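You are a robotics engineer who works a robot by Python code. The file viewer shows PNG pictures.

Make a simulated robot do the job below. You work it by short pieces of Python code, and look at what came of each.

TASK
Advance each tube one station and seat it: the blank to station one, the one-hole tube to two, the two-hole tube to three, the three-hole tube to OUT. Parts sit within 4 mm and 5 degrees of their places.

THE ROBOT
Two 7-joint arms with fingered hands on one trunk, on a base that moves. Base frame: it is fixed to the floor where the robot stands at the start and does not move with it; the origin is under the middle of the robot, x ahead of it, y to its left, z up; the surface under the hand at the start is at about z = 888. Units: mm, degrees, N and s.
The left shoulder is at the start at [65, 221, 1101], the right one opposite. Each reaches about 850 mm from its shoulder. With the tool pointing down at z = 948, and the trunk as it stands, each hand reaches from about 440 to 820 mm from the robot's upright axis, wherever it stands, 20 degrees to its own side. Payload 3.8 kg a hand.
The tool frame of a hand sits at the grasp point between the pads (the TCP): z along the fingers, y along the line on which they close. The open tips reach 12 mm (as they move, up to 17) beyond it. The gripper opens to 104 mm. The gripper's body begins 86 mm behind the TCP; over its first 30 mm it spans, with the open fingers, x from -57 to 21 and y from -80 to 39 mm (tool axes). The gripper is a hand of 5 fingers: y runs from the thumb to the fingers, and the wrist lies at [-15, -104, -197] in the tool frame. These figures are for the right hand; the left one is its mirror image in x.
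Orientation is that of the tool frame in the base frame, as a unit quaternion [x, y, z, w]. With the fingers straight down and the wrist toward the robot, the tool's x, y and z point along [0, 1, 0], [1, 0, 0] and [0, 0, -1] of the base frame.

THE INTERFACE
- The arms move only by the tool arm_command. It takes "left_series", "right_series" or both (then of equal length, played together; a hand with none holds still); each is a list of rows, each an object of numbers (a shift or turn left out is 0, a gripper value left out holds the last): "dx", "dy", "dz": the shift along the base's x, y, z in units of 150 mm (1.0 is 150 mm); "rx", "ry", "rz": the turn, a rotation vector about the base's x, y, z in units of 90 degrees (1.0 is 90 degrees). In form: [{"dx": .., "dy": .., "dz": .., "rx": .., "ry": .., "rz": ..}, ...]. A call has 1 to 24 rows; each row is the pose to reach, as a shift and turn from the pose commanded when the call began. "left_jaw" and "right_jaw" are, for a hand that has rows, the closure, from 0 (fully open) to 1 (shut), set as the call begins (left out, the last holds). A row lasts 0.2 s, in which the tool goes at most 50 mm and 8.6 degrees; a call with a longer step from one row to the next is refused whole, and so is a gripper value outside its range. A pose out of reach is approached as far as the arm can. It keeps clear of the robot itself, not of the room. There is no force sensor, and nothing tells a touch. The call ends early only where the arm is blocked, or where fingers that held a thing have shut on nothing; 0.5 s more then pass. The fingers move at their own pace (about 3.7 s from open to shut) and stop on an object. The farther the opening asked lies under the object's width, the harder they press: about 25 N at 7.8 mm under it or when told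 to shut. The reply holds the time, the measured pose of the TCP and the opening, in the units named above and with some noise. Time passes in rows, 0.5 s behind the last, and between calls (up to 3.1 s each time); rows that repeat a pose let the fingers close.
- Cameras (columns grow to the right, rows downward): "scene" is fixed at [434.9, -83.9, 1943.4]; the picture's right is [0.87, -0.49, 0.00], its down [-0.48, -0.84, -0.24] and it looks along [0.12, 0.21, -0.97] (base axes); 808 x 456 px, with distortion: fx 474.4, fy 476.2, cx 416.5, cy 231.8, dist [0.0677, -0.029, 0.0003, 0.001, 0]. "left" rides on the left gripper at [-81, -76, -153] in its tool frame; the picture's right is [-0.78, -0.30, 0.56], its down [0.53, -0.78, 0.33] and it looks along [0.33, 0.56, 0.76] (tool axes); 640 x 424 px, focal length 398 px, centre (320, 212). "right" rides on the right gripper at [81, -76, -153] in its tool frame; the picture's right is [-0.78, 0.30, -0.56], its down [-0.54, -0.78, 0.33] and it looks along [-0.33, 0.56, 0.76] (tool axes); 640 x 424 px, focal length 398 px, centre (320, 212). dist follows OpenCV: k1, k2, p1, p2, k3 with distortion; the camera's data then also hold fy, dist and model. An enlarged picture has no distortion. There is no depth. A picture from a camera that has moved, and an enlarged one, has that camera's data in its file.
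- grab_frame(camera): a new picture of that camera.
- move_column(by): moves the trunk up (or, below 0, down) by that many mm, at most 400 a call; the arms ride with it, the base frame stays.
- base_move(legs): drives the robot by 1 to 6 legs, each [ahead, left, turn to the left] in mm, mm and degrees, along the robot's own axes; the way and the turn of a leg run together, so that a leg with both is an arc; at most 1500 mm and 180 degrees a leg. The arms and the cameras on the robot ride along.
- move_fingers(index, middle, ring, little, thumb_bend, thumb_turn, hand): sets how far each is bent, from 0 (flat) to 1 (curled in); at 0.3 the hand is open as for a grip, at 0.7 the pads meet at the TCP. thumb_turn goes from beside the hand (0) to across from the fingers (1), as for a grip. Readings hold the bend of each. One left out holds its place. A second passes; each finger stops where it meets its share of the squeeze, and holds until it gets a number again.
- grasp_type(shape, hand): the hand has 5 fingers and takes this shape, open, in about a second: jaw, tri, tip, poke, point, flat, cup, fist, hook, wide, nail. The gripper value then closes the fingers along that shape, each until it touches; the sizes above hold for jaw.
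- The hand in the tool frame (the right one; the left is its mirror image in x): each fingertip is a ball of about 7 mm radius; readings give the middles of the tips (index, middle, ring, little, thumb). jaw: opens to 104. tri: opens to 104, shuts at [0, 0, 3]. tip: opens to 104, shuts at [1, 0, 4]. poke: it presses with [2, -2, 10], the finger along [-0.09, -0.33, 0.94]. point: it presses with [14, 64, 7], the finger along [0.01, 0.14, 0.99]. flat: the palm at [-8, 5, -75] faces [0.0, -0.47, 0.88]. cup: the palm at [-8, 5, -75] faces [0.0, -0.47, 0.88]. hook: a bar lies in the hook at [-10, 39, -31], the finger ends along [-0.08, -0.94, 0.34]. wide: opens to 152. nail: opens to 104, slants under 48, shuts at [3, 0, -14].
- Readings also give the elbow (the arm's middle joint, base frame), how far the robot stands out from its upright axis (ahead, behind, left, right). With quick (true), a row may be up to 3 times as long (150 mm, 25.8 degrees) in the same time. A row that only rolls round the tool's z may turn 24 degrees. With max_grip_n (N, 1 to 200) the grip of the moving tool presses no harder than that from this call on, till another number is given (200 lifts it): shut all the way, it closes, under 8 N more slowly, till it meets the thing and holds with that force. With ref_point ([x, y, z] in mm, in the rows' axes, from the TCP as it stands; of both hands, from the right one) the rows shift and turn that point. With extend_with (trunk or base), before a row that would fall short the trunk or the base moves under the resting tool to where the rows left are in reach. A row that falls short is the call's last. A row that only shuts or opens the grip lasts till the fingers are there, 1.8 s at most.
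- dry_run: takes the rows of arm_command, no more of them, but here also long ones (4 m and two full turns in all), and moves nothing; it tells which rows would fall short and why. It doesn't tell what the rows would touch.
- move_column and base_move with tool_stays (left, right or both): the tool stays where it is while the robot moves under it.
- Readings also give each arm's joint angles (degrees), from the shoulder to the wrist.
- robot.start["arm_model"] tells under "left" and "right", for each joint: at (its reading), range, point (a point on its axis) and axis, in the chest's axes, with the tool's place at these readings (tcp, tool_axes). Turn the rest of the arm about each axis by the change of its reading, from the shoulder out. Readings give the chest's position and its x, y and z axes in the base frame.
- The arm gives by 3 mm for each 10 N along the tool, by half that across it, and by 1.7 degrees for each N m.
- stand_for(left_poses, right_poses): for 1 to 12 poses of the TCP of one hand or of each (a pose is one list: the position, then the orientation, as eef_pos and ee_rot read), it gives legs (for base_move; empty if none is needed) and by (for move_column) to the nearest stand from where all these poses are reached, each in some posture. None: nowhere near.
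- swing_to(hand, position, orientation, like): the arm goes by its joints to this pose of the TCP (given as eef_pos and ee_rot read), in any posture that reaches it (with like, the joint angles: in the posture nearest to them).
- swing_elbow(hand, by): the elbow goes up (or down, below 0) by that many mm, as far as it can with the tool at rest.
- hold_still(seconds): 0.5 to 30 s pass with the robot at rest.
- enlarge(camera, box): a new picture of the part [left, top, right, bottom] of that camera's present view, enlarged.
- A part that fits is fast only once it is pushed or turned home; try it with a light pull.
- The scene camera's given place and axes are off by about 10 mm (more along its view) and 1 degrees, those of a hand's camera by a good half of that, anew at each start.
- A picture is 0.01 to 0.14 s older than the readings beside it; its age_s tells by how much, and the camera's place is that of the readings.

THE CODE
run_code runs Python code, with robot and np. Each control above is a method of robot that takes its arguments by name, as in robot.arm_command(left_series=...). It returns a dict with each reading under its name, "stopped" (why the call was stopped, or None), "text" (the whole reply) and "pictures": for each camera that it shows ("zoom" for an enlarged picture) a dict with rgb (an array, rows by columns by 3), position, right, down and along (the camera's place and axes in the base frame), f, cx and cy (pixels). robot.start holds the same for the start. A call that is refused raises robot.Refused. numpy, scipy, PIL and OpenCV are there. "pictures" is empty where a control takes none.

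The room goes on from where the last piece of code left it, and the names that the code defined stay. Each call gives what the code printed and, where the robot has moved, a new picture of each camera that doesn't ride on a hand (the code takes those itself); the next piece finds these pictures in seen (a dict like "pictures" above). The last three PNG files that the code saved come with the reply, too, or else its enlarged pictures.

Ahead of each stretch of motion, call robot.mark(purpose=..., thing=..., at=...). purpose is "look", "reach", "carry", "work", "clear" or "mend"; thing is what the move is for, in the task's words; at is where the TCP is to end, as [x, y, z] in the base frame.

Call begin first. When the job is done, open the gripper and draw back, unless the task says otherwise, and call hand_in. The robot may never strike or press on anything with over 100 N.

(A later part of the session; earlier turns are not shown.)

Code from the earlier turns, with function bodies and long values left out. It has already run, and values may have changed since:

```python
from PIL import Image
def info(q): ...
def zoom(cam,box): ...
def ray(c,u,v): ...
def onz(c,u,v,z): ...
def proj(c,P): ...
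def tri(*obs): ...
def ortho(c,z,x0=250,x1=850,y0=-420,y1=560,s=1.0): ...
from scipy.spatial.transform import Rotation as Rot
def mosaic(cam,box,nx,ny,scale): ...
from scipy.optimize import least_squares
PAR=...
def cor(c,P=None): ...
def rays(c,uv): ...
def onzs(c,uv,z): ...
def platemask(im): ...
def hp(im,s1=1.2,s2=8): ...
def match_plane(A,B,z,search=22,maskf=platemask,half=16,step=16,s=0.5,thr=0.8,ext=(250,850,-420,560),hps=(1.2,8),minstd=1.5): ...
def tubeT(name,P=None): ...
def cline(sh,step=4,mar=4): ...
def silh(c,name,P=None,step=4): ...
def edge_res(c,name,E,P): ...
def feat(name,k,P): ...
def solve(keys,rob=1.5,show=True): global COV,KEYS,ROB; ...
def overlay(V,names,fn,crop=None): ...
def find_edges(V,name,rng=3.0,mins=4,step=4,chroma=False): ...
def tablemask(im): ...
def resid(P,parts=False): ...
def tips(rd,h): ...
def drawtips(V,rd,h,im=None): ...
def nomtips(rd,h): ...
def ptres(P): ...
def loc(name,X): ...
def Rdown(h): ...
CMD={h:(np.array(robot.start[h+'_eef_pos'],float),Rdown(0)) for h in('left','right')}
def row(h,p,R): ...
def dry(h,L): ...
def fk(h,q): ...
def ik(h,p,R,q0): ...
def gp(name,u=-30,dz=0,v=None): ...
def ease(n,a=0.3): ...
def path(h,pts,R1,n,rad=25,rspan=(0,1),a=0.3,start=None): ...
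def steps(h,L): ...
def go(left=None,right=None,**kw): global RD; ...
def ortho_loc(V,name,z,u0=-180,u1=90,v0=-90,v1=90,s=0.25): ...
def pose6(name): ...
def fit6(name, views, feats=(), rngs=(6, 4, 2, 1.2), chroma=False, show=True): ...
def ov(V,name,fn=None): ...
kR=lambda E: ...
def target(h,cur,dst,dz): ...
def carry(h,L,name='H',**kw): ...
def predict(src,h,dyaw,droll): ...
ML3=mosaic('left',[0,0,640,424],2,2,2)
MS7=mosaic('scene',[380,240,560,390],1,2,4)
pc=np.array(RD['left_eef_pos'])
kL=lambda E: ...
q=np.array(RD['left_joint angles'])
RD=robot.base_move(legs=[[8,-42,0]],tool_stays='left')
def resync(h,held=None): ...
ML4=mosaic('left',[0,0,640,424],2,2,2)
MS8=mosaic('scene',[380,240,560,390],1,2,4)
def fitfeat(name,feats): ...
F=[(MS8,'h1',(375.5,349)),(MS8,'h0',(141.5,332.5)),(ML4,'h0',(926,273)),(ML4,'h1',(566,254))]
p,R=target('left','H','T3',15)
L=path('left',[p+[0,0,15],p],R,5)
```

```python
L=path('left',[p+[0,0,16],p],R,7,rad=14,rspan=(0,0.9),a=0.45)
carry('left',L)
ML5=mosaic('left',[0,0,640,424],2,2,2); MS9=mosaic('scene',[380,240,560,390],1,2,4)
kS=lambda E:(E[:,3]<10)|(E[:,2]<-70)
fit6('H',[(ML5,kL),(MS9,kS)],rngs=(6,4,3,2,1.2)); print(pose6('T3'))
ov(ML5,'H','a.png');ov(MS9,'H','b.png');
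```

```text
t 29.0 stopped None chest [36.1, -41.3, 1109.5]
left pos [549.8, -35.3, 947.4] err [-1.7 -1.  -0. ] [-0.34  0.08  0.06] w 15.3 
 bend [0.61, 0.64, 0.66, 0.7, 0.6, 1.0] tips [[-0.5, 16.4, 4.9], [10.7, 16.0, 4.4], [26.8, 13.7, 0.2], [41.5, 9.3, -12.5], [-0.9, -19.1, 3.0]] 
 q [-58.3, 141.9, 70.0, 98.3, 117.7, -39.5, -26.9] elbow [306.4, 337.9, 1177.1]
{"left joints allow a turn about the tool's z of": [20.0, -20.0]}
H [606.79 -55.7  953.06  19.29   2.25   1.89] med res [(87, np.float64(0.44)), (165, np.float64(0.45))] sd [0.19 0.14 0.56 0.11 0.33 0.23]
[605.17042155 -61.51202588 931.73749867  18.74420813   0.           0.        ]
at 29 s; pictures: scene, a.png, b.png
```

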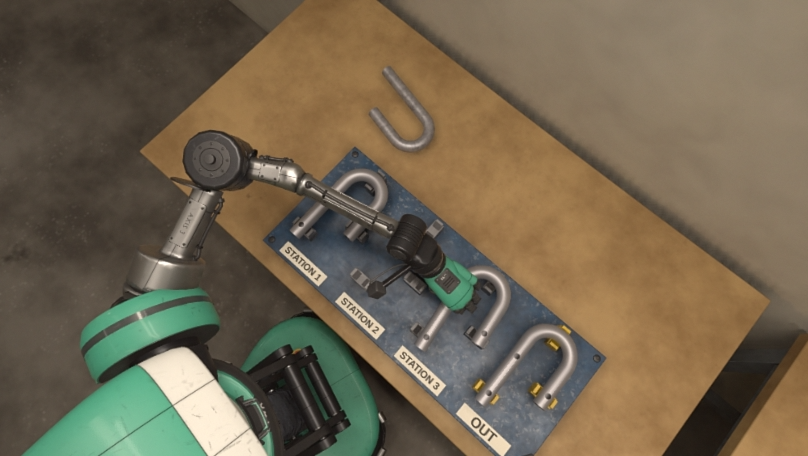

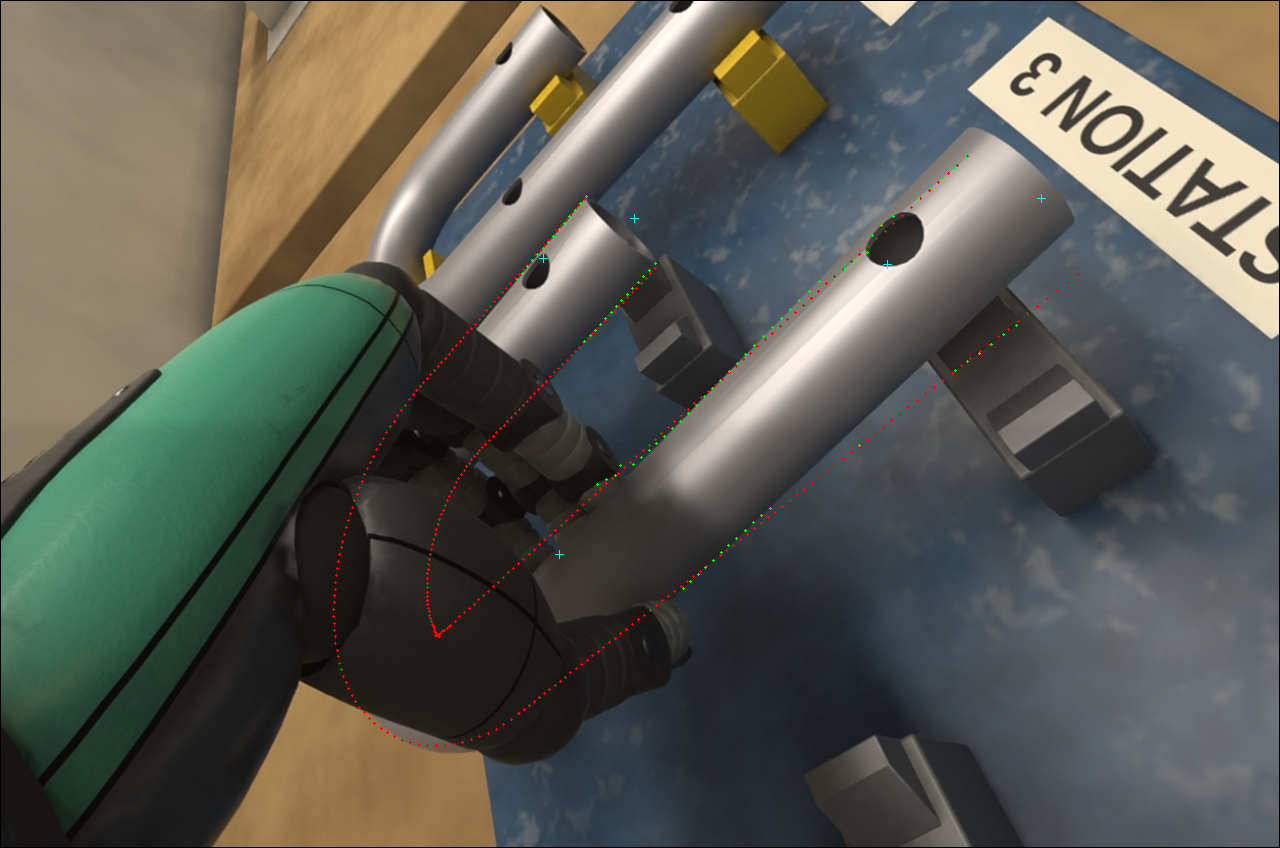

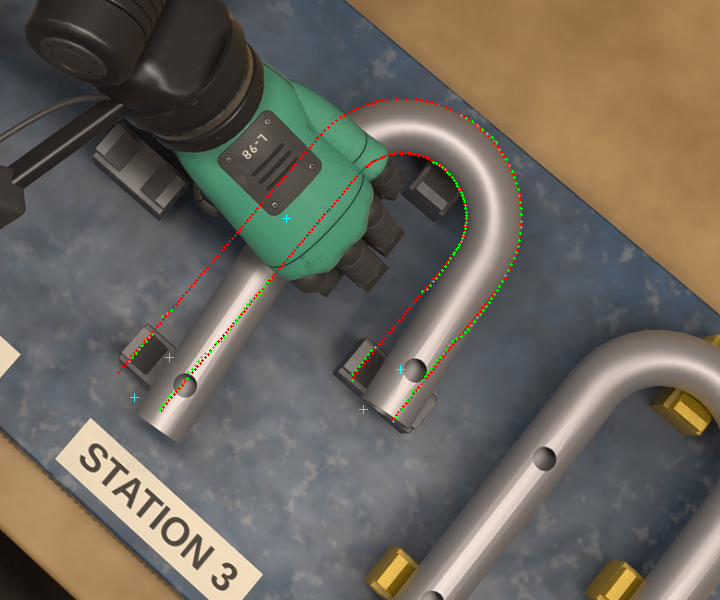

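```python
F=[(MS9,'h1',(414.5,370.5)),(MS9,'h0',(185,385)),(ML5,'h0',(895,239)),(ML5,'h1',(536,272))]
fitfeat('H',F)
fit6('H',[(ML5,kL),(MS9,kS)],F,rngs=(3,2,1.2))
ov(ML5,'H','a.png');ov(MS9,'H','b.png');
def seats(cur,dst):
    t,Rm=tubeT(cur); X=np.array([[-135,45,0],[-65,-45,0],[45,0,0.]]); print('seat offsets',(loc(dst,X@Rm.T+t)-X).round(1).tolist())
seats('H','T3')
p,R=target('left','H','T3',0); print(p,CMD['left'][0],(R*Rdown(-71.2).inv()).as_rotvec(degrees=True))
print(loc('H',tips(RD,'left')).round(1))
```

```text
H [607.47 -55.41 947.67  25.68   0.35  -1.27] med res [(108, np.float64(0.05)), (204, np.float64(0.12))] sd [0.11 0.09 0.27 0.06 0.17 0.11]
seat offsets [[-0.3, -11.6, 15.8], [10.1, -2.5, 17.3], [3.8, 10.5, 15.7]]
[552.14488582 -33.78924513 932.19062154] [551.48610257 -34.29857403 947.41422525] [ -2.39677774  -6.65728879 -10.31768289]
[[-46.3  26.7  -3.3]
 [-35.3  25.2  -1.7]
 [-19.4  25.    3.9]
 [ -5.3  28.   17.6]
 [-40.4  61.7  -4. ]]
at 29 s; pictures: a.png, b.png
```

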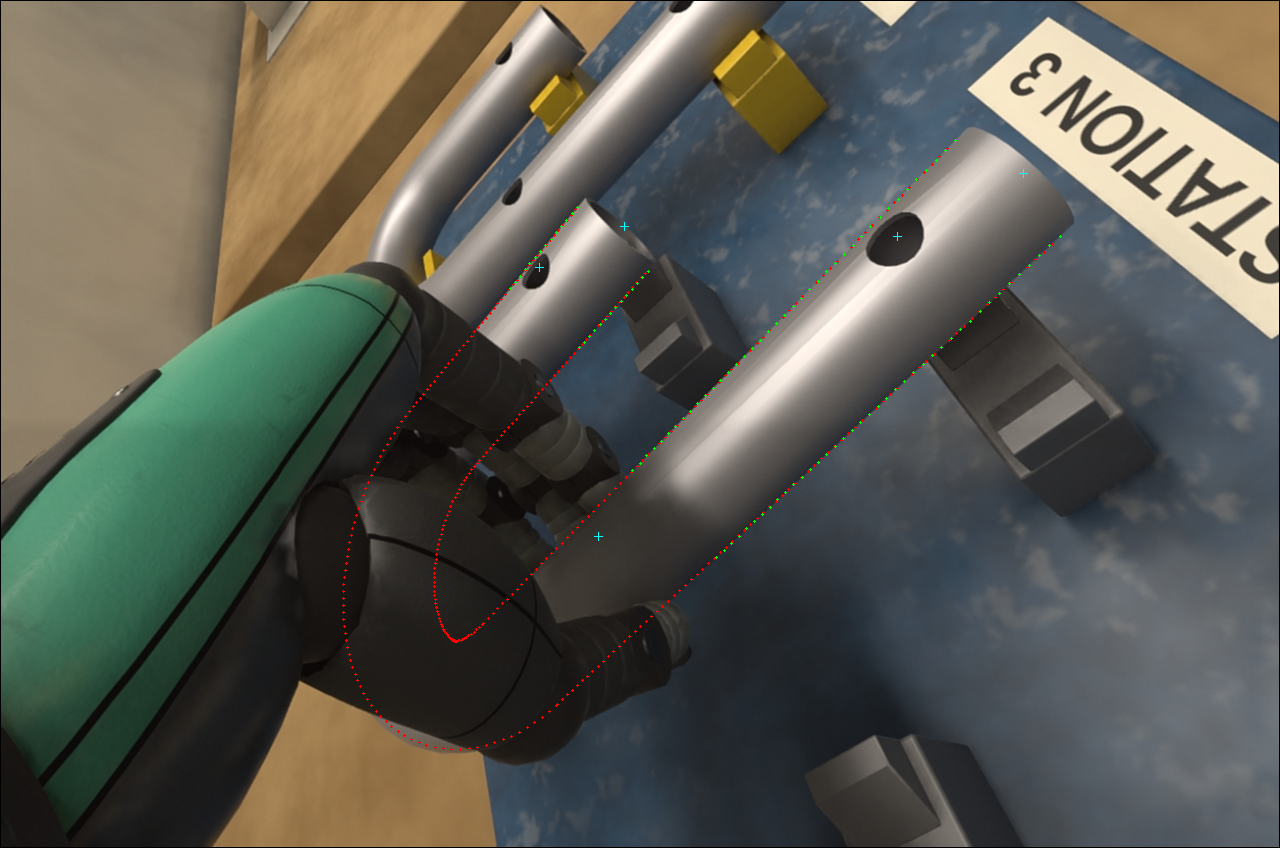

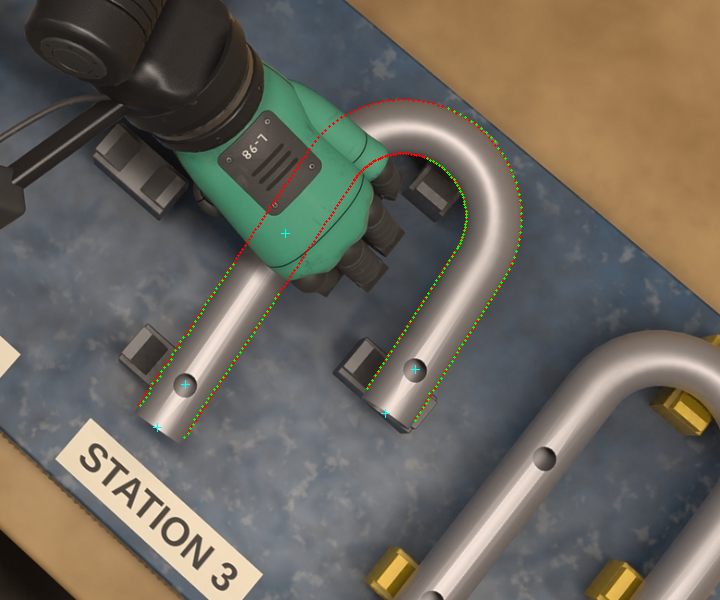

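```python
R=Rot.from_euler('z',0.7,degrees=True)*R
L=path('left',[p+[0,0,9],p],R,6,rad=5,rspan=(0,0.35),a=0.45); print(steps('left',L))
r=dry('left',L)
if 'every row is in reach' in r['text']:
    carry('left',L)
    ML6=mosaic('left',[0,0,640,424],2,2,2); MS10=mosaic('scene',[380,240,560,390],1,2,4)
    fit6('H',[(ML6,kL),(MS10,kS)],rngs=(5,3,2,1.2)); seats('H','T3')
    ov(ML6,'H','a.png');ov(MS10,'H','b.png');
```

```text
(np.float64(4.207066649514191), np.float64(3.0717008171031424))
every row is in reach
left fingertips at the last pose, as now bent (base frame): [[553.0, -50.0, 928.0], [565.0, -48.0, 930.0], [580.0, -43.0, 936.0], [592.0, -35.0, 949.0], [548.0, -15.0, 928.0]]
t 30.5 stopped None chest [34.4, -42.5, 1109.1]
left pos [553.2, -33.8, 932.8] err [ 1.1 -0.   0.6] [-0.38 -0.36  0.59] w 15.2 
 bend [0.61, 0.64, 0.65, 0.7, 0.6, 1.0] tips [[-9.9, 15.6, 5.2], [10.7, 16.0, 4.4], [26.8, 13.7, 0.2], [41.5, 9.3, -12.5], [-0.7, -20.3, 3.0]] 
 q [-60.5, 143.7, 70.1, 94.7, 122.5, -41.6, -37.2] elbow [315.6, 331.1, 1169.2]
{"left joints allow a turn about the tool's z of": [10.0, -20.0]}
H [604.8  -63.84 931.4   17.1   -0.26   0.11] med res [(108, np.float64(0.17)), (204, np.float64(0.13))] sd [0.14 0.09 0.38 0.06 0.23 0.14]
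seat offsets [[0.2, 1.8, -0.9], [-2.4, -0.2, -0.7], [-1.1, -3.4, -0.1]]
at 31 s; pictures: scene, a.png, b.png
```

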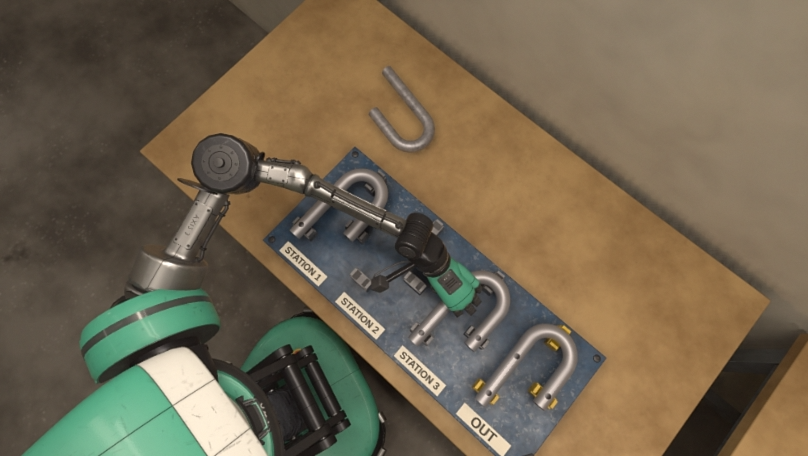

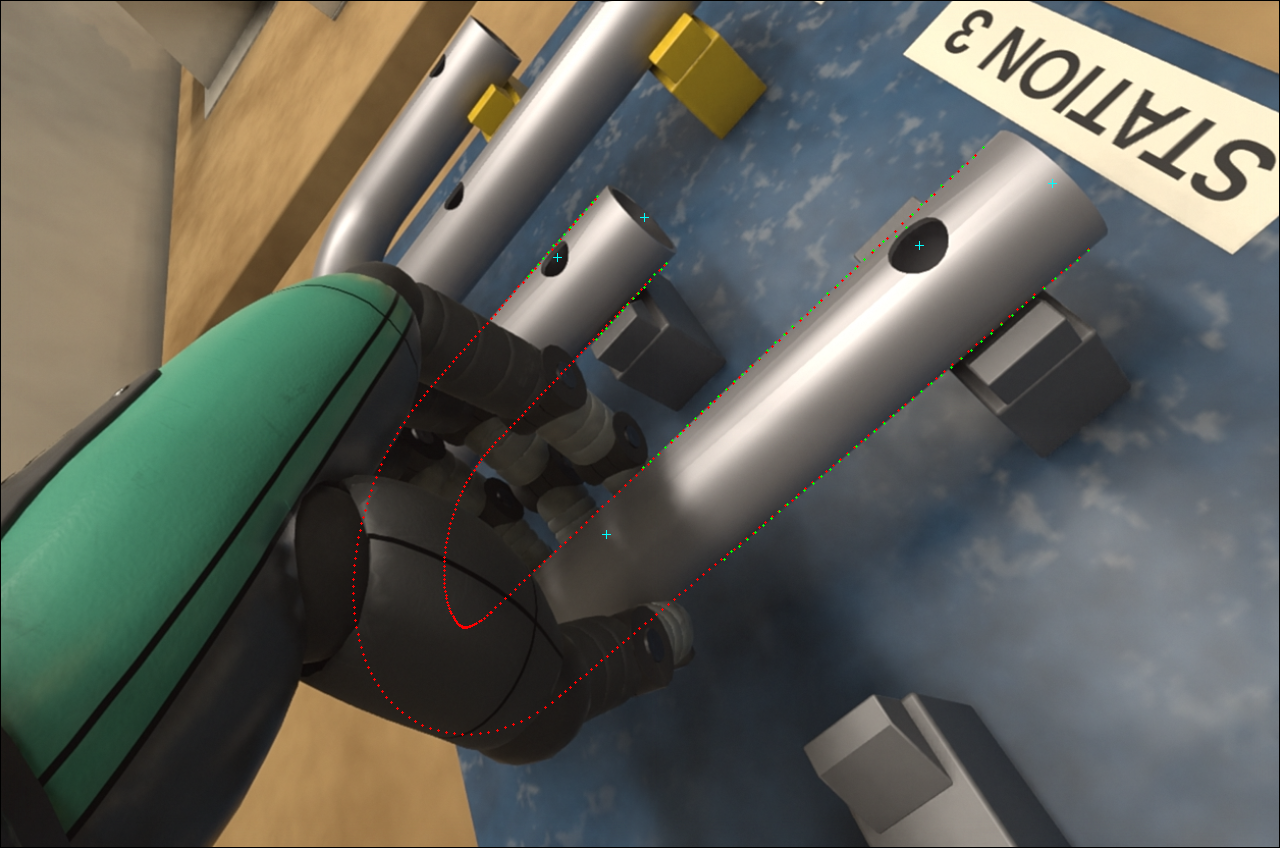

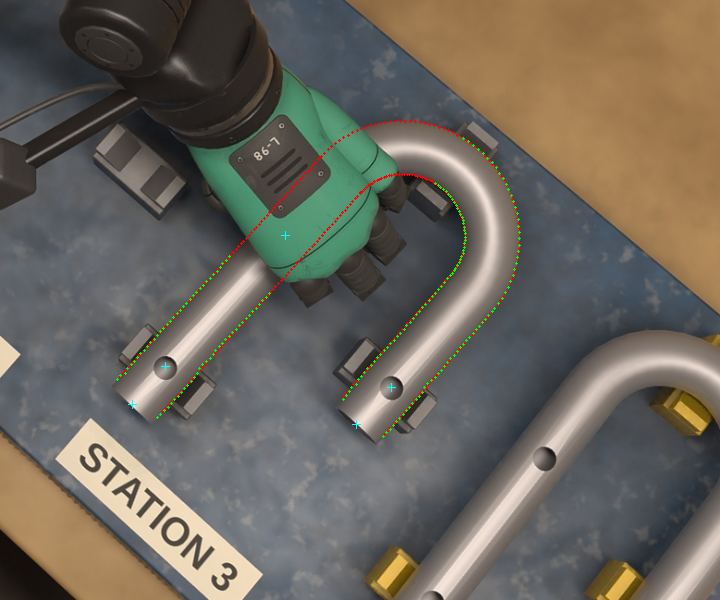

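```python
def square(h,dst,gain=1.0):
    x=PAR['H']; d=pose6(dst); D=Rot.from_euler('z',gain*(d[3]-x[3]),degrees=True); p0,R0_=CMD[h]
    t2=x[:3]+gain*np.r_[d[:2]-x[:2],0]
    return t2+D.apply(p0-x[:3]),D*R0_
p,R=square('left','T3',1.15); print(p-CMD['left'][0])
carry('left',path('left',[p],R,2,a=0.5))
ML7=mosaic('left',[0,0,640,424],2,2,2); MS11=mosaic('scene',[380,240,560,390],1,2,4)
fit6('H',[(ML7,kL),(MS11,kS)],rngs=(4,3,2,1.2)); seats('H','T3')
ov(MS11,'H','b.png');
G1=gp('T1',-36,-3); H1=PAR['T1'][2]-90
LL=path('left',[CMD['left'][0]+[0,0,68],G1+[0,0,72],G1],Rdown(H1),20,rad=36,rspan=(0.1,0.75),a=0.3); print(steps('left',LL))
r=dry('left',LL)
```

```text
[-0.53295306  0.91828486  0.        ]
t 31.2 stopped None chest [34.4, -42.7, 1109.1]
left pos [551.8, -32.5, 933.4] err [0.2 0.4 1.2] [-0.35 -0.54  0.66] w 15.2 
 bend [0.61, 0.64, 0.65, 0.7, 0.6, 1.0] tips [[-9.9, 15.6, 5.2], [10.7, 16.0, 4.4], [27.8, 15.1, -0.6], [41.5, 9.3, -12.5], [-1.1, -18.3, 3.0]] 
 q [-59.3, 143.3, 68.8, 96.1, 121.1, -40.0, -34.1] elbow [315.4, 333.3, 1172.7]
{"left joints allow a turn about the tool's z of": [10.0, -20.0]}
H [604.29 -62.38 931.64  17.63  -0.07  -0.16] med res [(108, np.float64(0.17)), (204, np.float64(0.13))] sd [0.14 0.09 0.38 0.06 0.25 0.14]
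seat offsets [[-0.2, 2.1, -0.4], [-2.0, 0.7, -0.1], [-1.1, -1.4, -0.0]]
(np.float64(32.44964401644205), np.float64(1.151743459760789))
every row is in reach
left fingertips at the last pose, as now bent (base frame): [[442.0, 274.0, 924.0], [461.0, 281.0, 925.0], [477.0, 287.0, 929.0], [488.0, 298.0, 941.0], [439.0, 310.0, 926.0]]
at 31 s; pictures: scene, b.png
```

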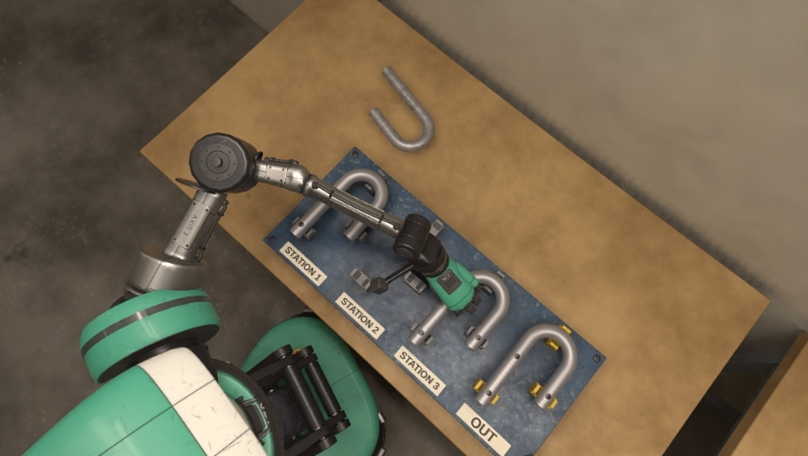

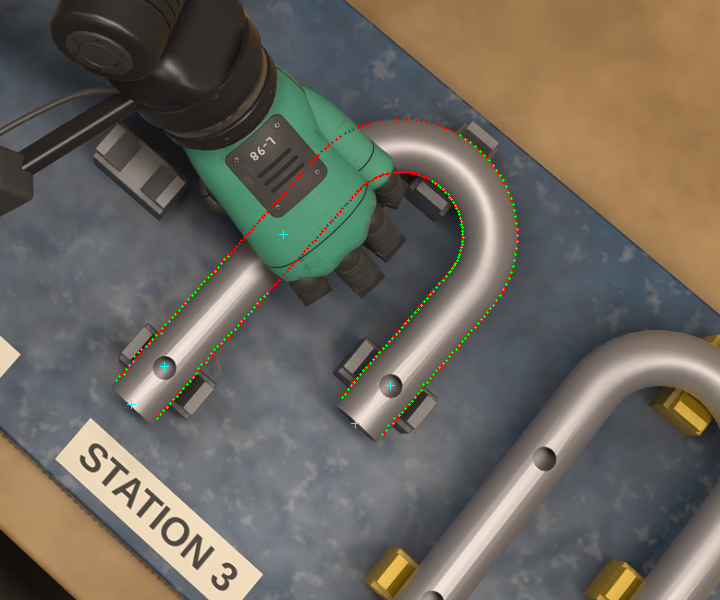

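```python
robot.mark(purpose='clear',thing='two-hole tube',at=(CMD['left'][0]+[0,0,60]).round(1).tolist())
go(left=[CMD['left']],left_jaw=0.46)
if RD['left_gripper_width']>45:
    robot.mark(purpose='reach',thing='one-hole tube',at=G1.round(1).tolist())
    go(left=LL)
ML8=mosaic('left',[0,0,640,424],2,2,2); MS12=mosaic('scene',[380,240,560,390],1,2,4)
PAR['S3']=PAR['H'].copy(); fit6('S3',[(MS12,None)],rngs=(3,2,1.2)); seats('S3','T3')
ov(ML8,'T1','a.png');ov(MS12,'T3','b.png');
```

```text
t 32.7 stopped None chest [33.9, -42.4, 1109.1]
left pos [551.6, -32.5, 933.0] err [-0.   0.4  0.8] [-0.15 -0.07  0.32] w 55.1 
 bend [0.48, 0.48, 0.49, 0.49, 0.5, 1.0] tips [[-5.8, 36.0, 4.2], [10.5, 34.7, 4.0], [28.5, 34.0, -0.2], [42.0, 37.8, -13.6], [-0.1, -36.0, 2.8]] 
 q [-59.6, 143.5, 69.0, 95.7, 121.6, -40.7, -34.8] elbow [314.6, 331.9, 1173.4]
{"left joints allow a turn about the tool's z of": [10.0, -20.0]}
t 37.0 stopped None chest [34.0, -40.3, 1109.1]
left pos [446.1, 293.7, 928.0] err [-0.5  1.7 -0.7] [-0.21 -0.15 -0.17] w 55.2 
 bend [0.48, 0.48, 0.49, 0.48, 0.5, 1.0] tips [[-5.8, 36.0, 4.2], [10.5, 34.7, 4.0], [28.5, 34.0, -0.2], [42.0, 37.8, -13.6], [-0.1, -36.0, 2.8]] 
 q [-44.1, 90.6, 59.0, 107.6, 122.1, -71.7, -57.4] elbow [103.9, 473.1, 1104.9]
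{"left joints allow a turn about the tool's z of": [130.0, -200.0]}
S3 [605.88 -61.18 929.01  18.38   1.35  -0.82] med res [(310, np.float64(0.13))] sd [0.47 0.16 1.39 0.05 1.18 1.07]
seat offsets [[1.1, 0.9, -0.2], [0.5, 0.5, -0.5], [0.8, -0.2, -3.8]]
at 37 s; pictures: scene, a.png, b.png
```

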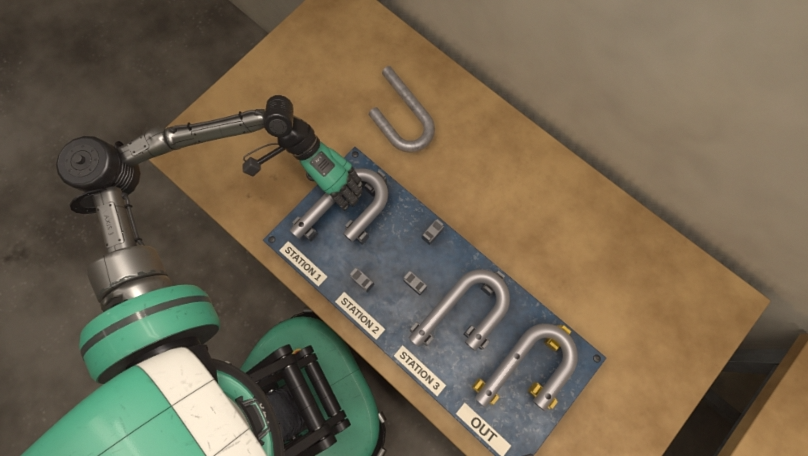

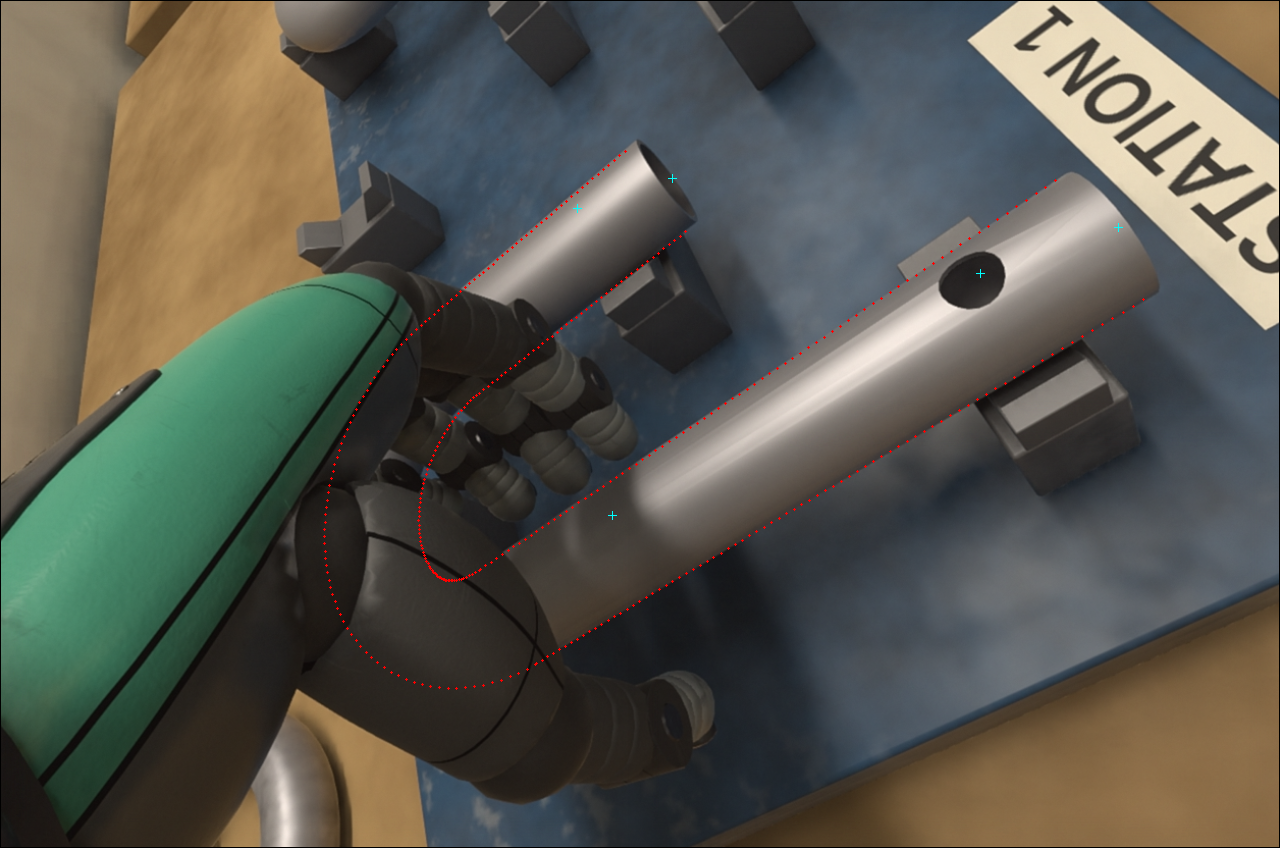

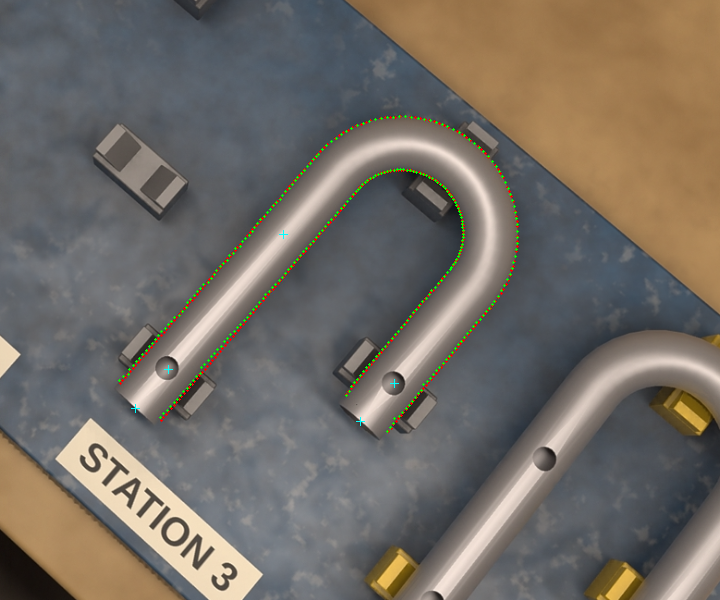

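```python
predict('T1','left',2.5,2.5)
p,R=target('left','H','T2',17)
L=path('left',[G1+[0,0,44],p+[0,0,28],p],R,14,rad=24,rspan=(0.15,0.8),a=0.35)
print(p,steps('left',L))
r=dry('left',L+[(p-[0,0,19],R)])
if 'every row is in reach' in r['text']:
    go(left=[CMD['left']],left_jaw=1.0)
    if 10<RD['left_gripper_width']<30 and not RD['stopped']:
        robot.mark(purpose='carry',thing='one-hole tube',at=(p-[0,0,17]).round(1).tolist())
        carry('left',L)
    ML9=mosaic('left',[0,0,640,424],2,2,2); MS13=mosaic('scene',[320,190,500,340],1,2,4)
    fit6('H',[(ML9,kL),(MS13,kS)],rngs=(6,4,3,2,1.2)); seats('H','T2')
    ov(ML9,'H','a.png');ov(MS13,'H','b.png');
```

```text
[501.59168317 130.70220572 943.73940223] (np.float64(24.65310403124363), np.float64(0.58767565569525))
every row is in reach
left fingertips at the last pose, as now bent (base frame): [[505.0, 95.0, 922.0], [521.0, 101.0, 922.0], [537.0, 106.0, 926.0], [552.0, 107.0, 939.0], [491.0, 166.0, 920.0]]
t 40.0 stopped None chest [34.4, -40.1, 1109.1]
left pos [445.8, 293.2, 927.5] err [-0.8  1.2 -1.2] [-0.23 -0.04 -0.17] w 8.7 
 bend [0.71, 0.72, 0.67, 0.66, 0.67, 1.0] tips [[-7.7, 7.7, 2.3], [11.6, 2.6, 1.1], [27.1, 13.2, -1.1], [41.2, 15.6, -13.6], [-1.7, -2.3, -1.3]] 
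 q [-44.1, 90.6, 58.9, 107.7, 122.1, -71.7, -57.2] elbow [103.9, 473.1, 1104.9]
{"left joints allow a turn about the tool's z of": [130.0, -200.0]}
H [496.74 265.69 934.63  23.56   2.37   6.23] med res [(76, np.float64(0.14)), (106, np.float64(0.01))] sd [0.24 0.17 0.31 0.09 0.21 0.15]
seat offsets [[0.2, 162.9, 13.3], [6.8, 169.4, 0.7], [2.9, 177.9, 1.0]]
at 40 s; pictures: scene, a.png, b.png
```

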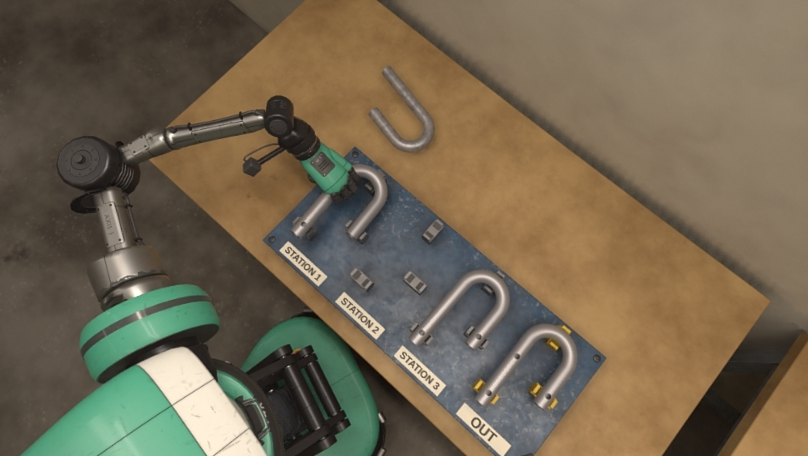

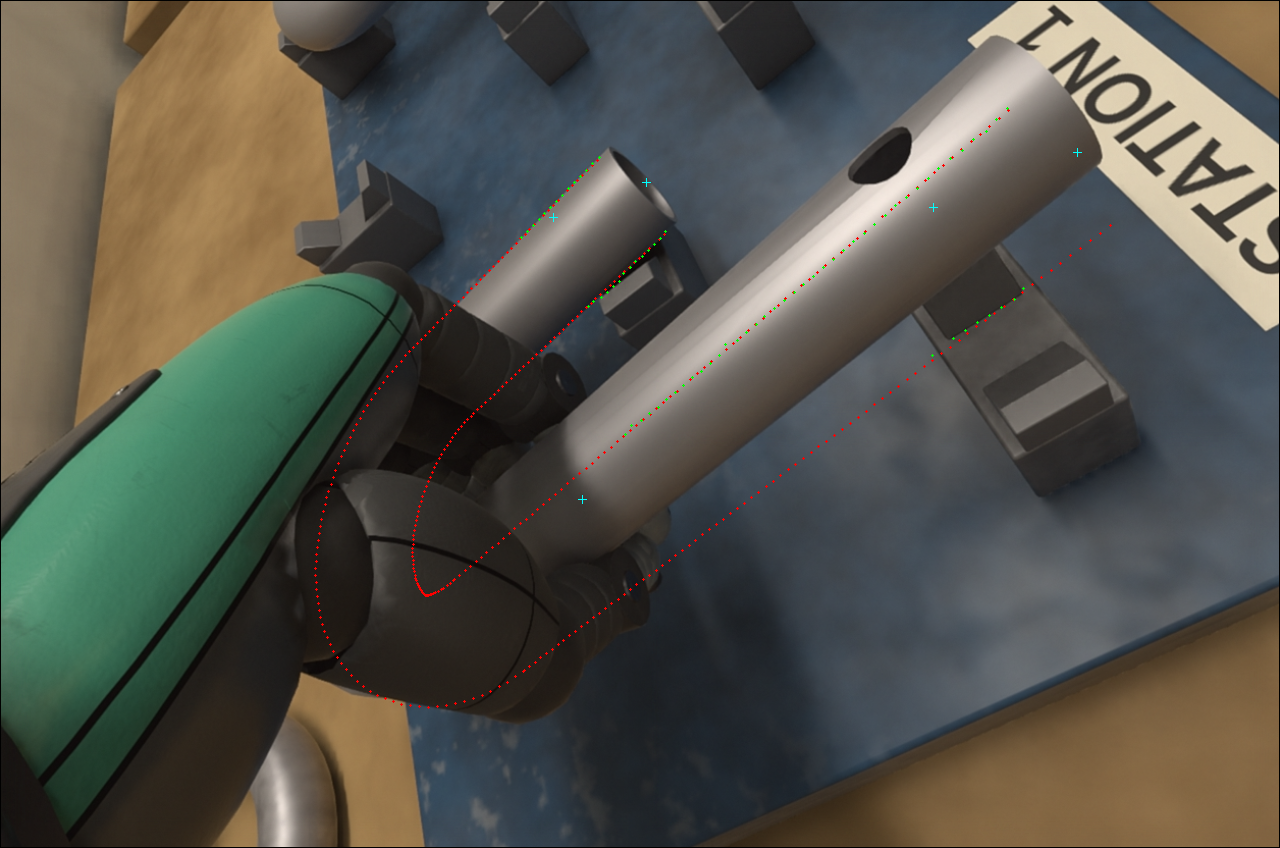

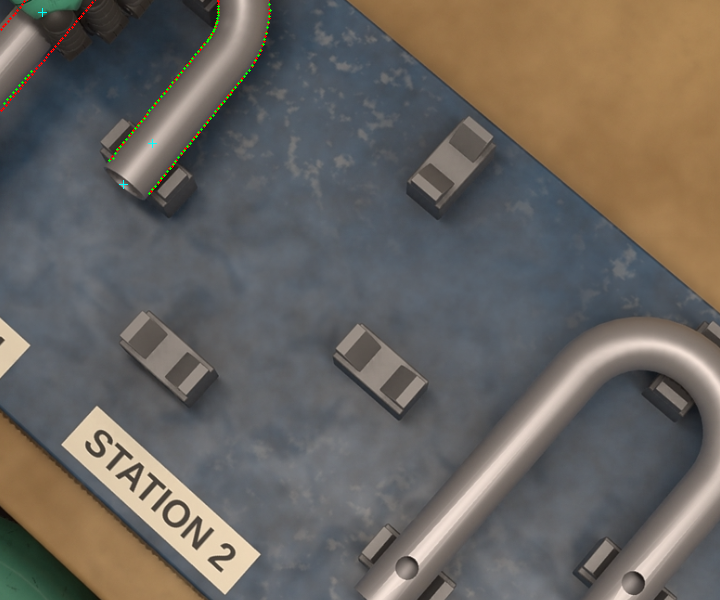

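```python
MS14=mosaic('scene',[270,140,450,290],1,2,4)
F=[(ML9,'h0',(880,156)),(ML9,'eS',(643,186))]
x=PAR['H']; x[2]+=5; x[5]+=5; x[4]+=2
fitfeat('H',F+[(MS13,'eS',(123,184))])
fit6('H',[(ML9,kL),(MS14,kS)],F[:1],rngs=(6,4,3,2,1.2)); seats('H','T1')
ov(ML9,'H','a.png');ov(MS14,'H','b.png');
print(loc('H',tips(RD,'left')).round(1))
zz=zoom('left',[190,160,400,380]); Image.fromarray((255*(zz['rgb']/255.)**0.6).astype(np.uint8)).save('c.png')
print(RD['text'])
```

```text
H [497.51 264.62 941.31  23.59   2.77  15.43] med res [(108, np.float64(0.18)), (204, np.float64(0.02))] sd [0.1  0.13 0.28 0.06 0.18 0.12]
seat offsets [[0.9, -10.2, 28.0], [6.7, -1.0, 0.7], [3.1, 6.5, 7.4]]
[[-43.5  33.6 -28.1]
 [-23.9  37.5 -27. ]
 [ -9.5  26.8 -21. ]
 [  3.8  26.8  -7.4]
 [-36.8  43.7 -26.9]]
time: 40.0
left_eef_pos: [445.8, 293.2, 927.5]
left_ee_rot: [0.987, 0.162, 0.0, 0.002]
left_gripper_width: 8.7
left_shape: jaw
left_bend: [0.71, 0.72, 0.67, 0.66, 0.67, 1.0]
left_fingertips: [[-7.7, 7.7, 2.3], [11.6, 2.6, 1.1], [27.1, 13.2, -1.1], [41.2, 15.6, -13.6], [-1.7, -2.3, -1.3]]
left_joint angles: [-44.1, 90.6, 58.9, 107.7, 122.1, -71.7, -57.2]
left_elbow: [103.9, 473.1, 1104.9]
right_eef_pos: [488.0, -399.4, 1079.9]
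right_ee_rot: [0.925, 0.381, 0.001, 0.0]
right_gripper_width: 56.1
right_shape: jaw
right_bend: [0.48, 0.48, 0.48, 0.48, 0.48, 1.0]
right_fingertips: [[6.3, 35.0, 4.5], [-10.1, 35.5, 4.4], [-27.8, 35.8, 0.5], [-42.4, 38.2, -12.2], [0.4, -35.5, 2.4]]
right_joint angles: [151.8, 72.2, -115.0, 115.6, -104.2, 100.8, -100.3]
right_elbow: [155.3, -533.4, 1181.8]
left joints allow a turn about the tool's z of: [130.0, -200.0]
trunk travel left (down, up): [-184.0, 272.0]
robot x, y, heading: [8.2, -40.5, 0.2]
stands out: [531.0, 325.0, 573.0, 563.0]
chest position: [34.4, -40.1, 1109.1]
chest axes: [[0.981, -0.0003, -0.194], [0.0002, 1.0, -0.0003], [0.194, 0.0002, 0.981]]
at 40 s; pictures: a.png, b.png, c.png
```

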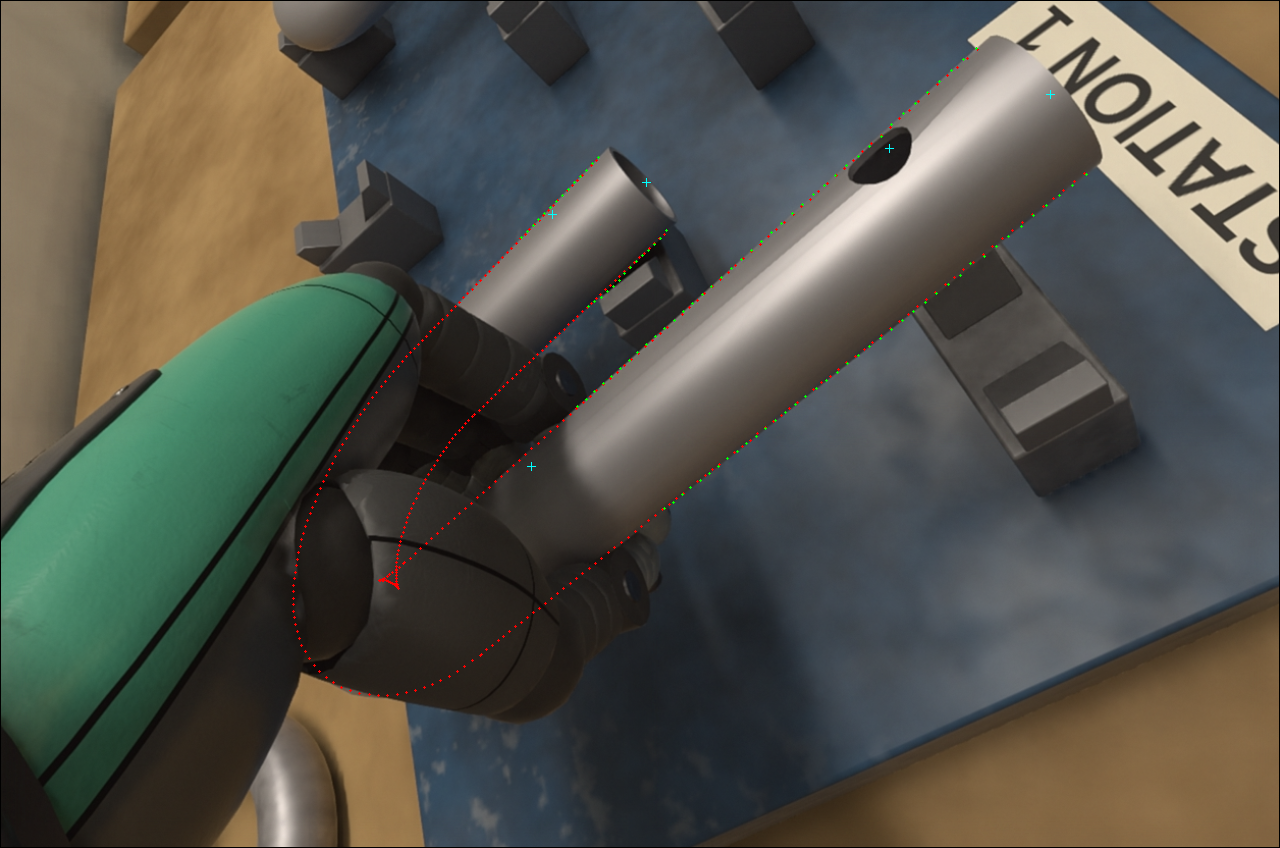

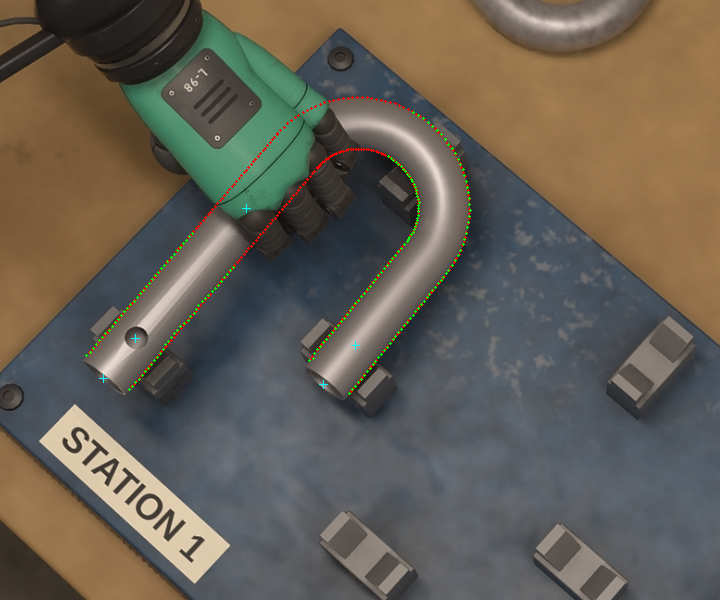

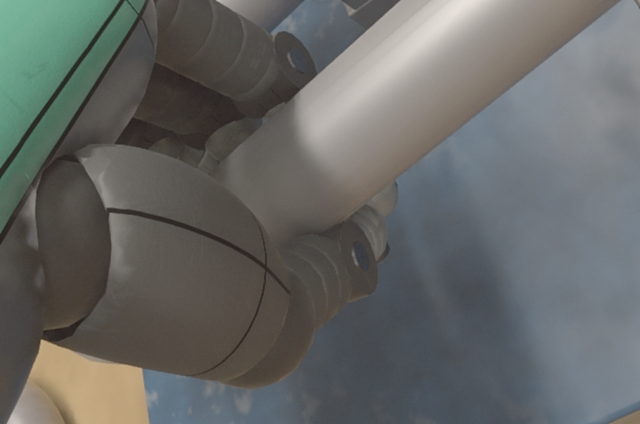

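```python
p,R=target('left','H','T1',32); print(p,CMD['left'][0],(R*Rdown(-71.2).inv()).as_rotvec(degrees=True))
p2,R2=target('left','H','T2',0)
L=path('left',[p],R,6,a=0.45); print(steps('left',L))
L2=path('left',[p2+[0,0,34],p2],R2,10,start=L[-1])
r=dry('left',L+L2)
if 'every row is in reach' in r['text']:
    robot.mark(purpose='carry',thing='one-hole tube',at=p2.round(1).tolist())
    carry('left',L)
    ML10=mosaic('left',[0,0,640,424],2,2,2); MS15=mosaic('scene',[270,140,450,290],1,2,4)
    fit6('H',[(ML10,kL),(MS15,kS)],rngs=(6,4,3,2,1.2)); seats('H','T1')
    ov(ML10,'H','a.png');ov(MS15,'H','b.png');
```

```text
[449.19826673 287.60140608 937.86971059] [446.6308523  292.04582354 928.73749867] [-13.39327857  -8.14528913  -4.36968105]
(np.float64(2.8876548298612956), np.float64(4.486401133732851))
every row is in reach
left fingertips at the last pose, as now bent (base frame): [[497.0, 118.0, 905.0], [514.0, 127.0, 906.0], [532.0, 122.0, 912.0], [546.0, 126.0, 925.0], [501.0, 128.0, 906.0]]
t 41.7 stopped None chest [34.3, -40.1, 1109.1]
left pos [449.3, 288.1, 937.6] err [ 0.1  0.5 -0.3] [ 0.06  0.07 -0.26] w 5.5 
 bend [0.7, 0.72, 0.69, 0.69, 0.74, 1.0] tips [[-2.1, 8.2, 3.1], [11.2, 0.3, 1.1], [26.6, 11.3, -0.4], [41.1, 13.0, -12.1], [-0.3, -3.1, 0.5]] 
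 q [-43.8, 86.0, 56.7, 104.8, 135.9, -68.8, -74.2] elbow [82.7, 475.3, 1091.4]
{"left joints allow a turn about the tool's z of": [130.0, -210.0]}
H [498.98 265.12 961.77  21.85   2.33   1.82] med res [(108, np.float64(0.02)), (204, np.float64(0.11))] sd [0.09 0.09 0.16 0.05 0.1  0.08]
seat offsets [[2.9, -4.5, 37.0], [7.3, -0.6, 31.2], [4.8, 5.1, 28.2]]
at 42 s; pictures: scene, a.png, b.png
```

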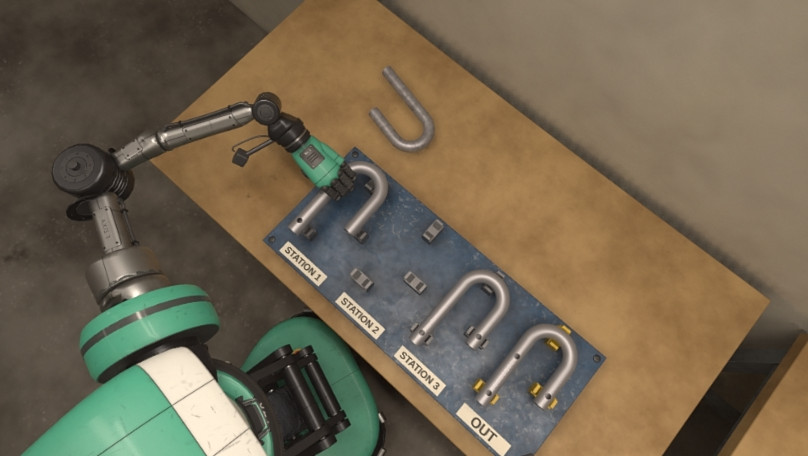

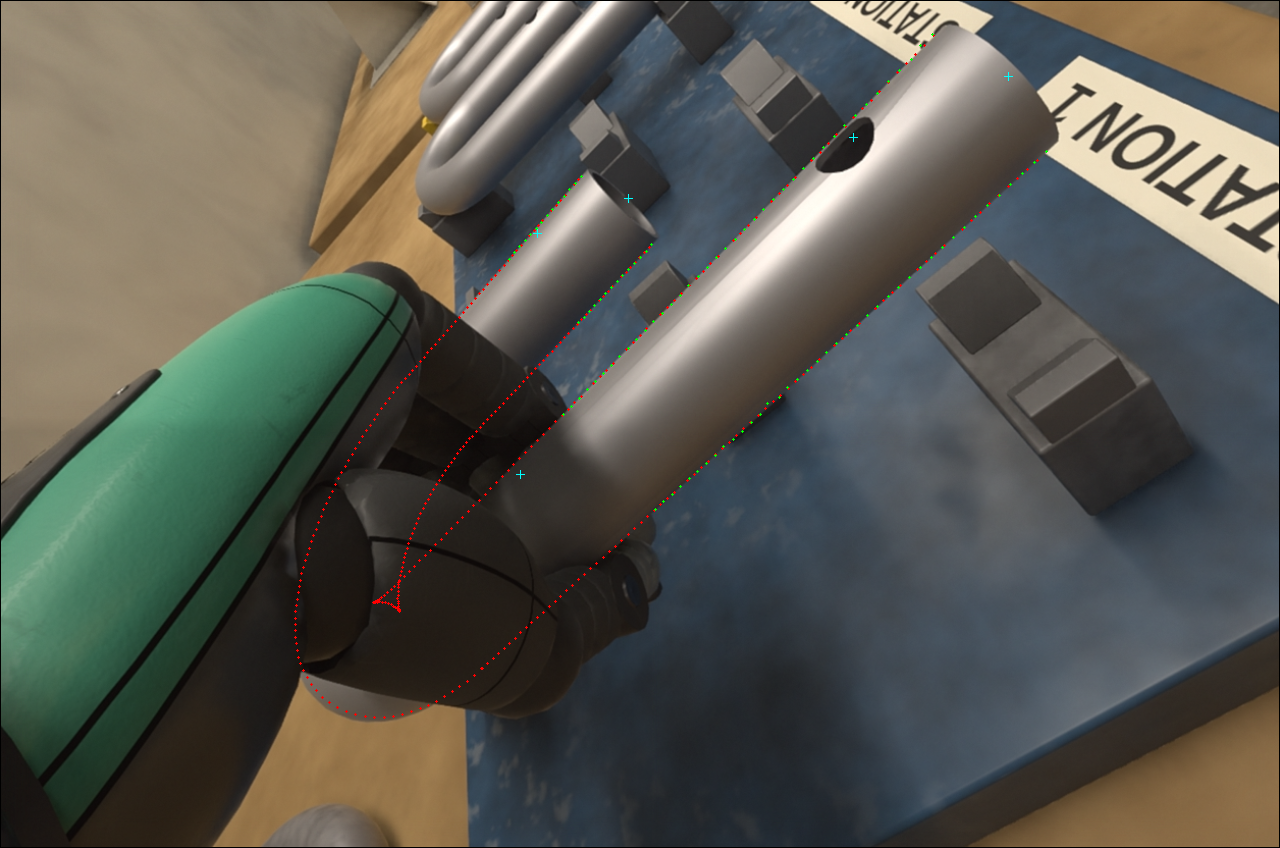

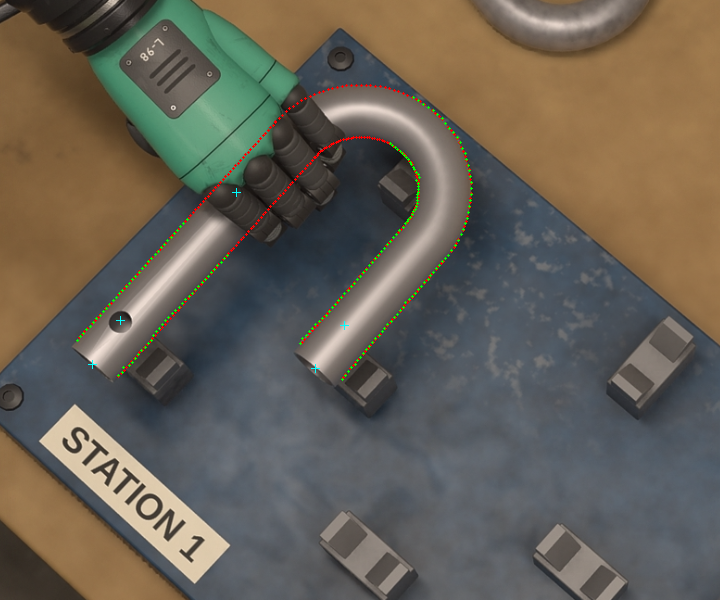

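```python
print(loc('H',tips(RD,'left')).round(1))
PAR['T2r']=pose6('T2')+[0,0,1.5,0,0,2]
p,R=target('left','H','T2r',16); print(p,(R*Rdown(-71.2).inv()).as_rotvec(degrees=True))
c0=CMD['left'][0]; mid=0.85*c0+0.15*p; mid[2]=c0[2]+12
L=path('left',[mid,np.r_[p[:2],c0[2]+12],p],R,11,rad=25,rspan=(0,0.8),a=0.4); print(steps('left',L))
r=dry('left',L+[(p-[0,0,18],R)])
if 'every row is in reach' in r['text']:
    robot.mark(purpose='carry',thing='one-hole tube',at=(p-[0,0,16]).round(1).tolist())
    carry('left',L)
    ML11=mosaic('left',[0,0,640,424],2,2,2); MS16=mosaic('scene',[320,190,500,340],1,2,4)
    fit6('H',[(ML11,kL),(MS16,kS)],rngs=(6,4,3,2,1.2)); seats('H','T2')
    ov(ML11,'H','a.png');ov(MS16,'H','b.png'); print(loc('H',tips(RD,'left')).round(1))
```

```text
[[-39.6  30.5 -27.8]
 [-25.5  37.  -26.6]
 [-12.   25.2 -20.4]
 [  1.2  25.3  -7.1]
 [-36.3  41.8 -28.3]]
[502.58807333 125.19822922 923.93441967] [-12.55352327  -9.87411048  -7.62625681]
(np.float64(28.686824002902153), np.float64(0.7139627004144412))
every row is in reach
left fingertips at the last pose, as now bent (base frame): [[502.0, 117.0, 905.0], [513.0, 128.0, 906.0], [530.0, 121.0, 912.0], [542.0, 125.0, 926.0], [501.0, 128.0, 905.0]]
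t 44.4 stopped None chest [34.0, -40.4, 1109.4]
left pos [500.7, 126.0, 924.9] err [-1.9  0.8  1. ] [-0.29  0.08  0.09] w 0.1 
 bend [0.72, 0.72, 0.71, 0.69, 0.79, 1.0] tips [[-6.1, 1.8, 1.8], [10.8, -1.0, 2.7], [27.0, 5.6, -0.7], [42.2, 10.4, -11.8], [1.0, 8.7, -3.7]] 
 q [-51.6, 110.3, 56.6, 110.1, 139.5, -42.6, -66.7] elbow [193.0, 446.5, 1144.4]
{"left joints allow a turn about the tool's z of": [140.0, -30.0]}
H [556.68 105.16 927.61  19.6   11.72  -4.21] med res [(61, np.float64(0.17)), (89, np.float64(0.54))] sd [0.24 0.29 0.39 0.16 0.22 0.18]
seat offsets [[9.5, 1.2, 20.1], [10.4, 2.3, 12.3], [6.9, 3.5, -13.3]]
[[-49.9  38.  -12.3]
 [-33.1  38.   -8.6]
 [-20.1  29.8   0.3]
 [ -9.6  25.1  16. ]
 [-46.   31.4  -4. ]]
at 44 s; pictures: scene, a.png, b.png
```

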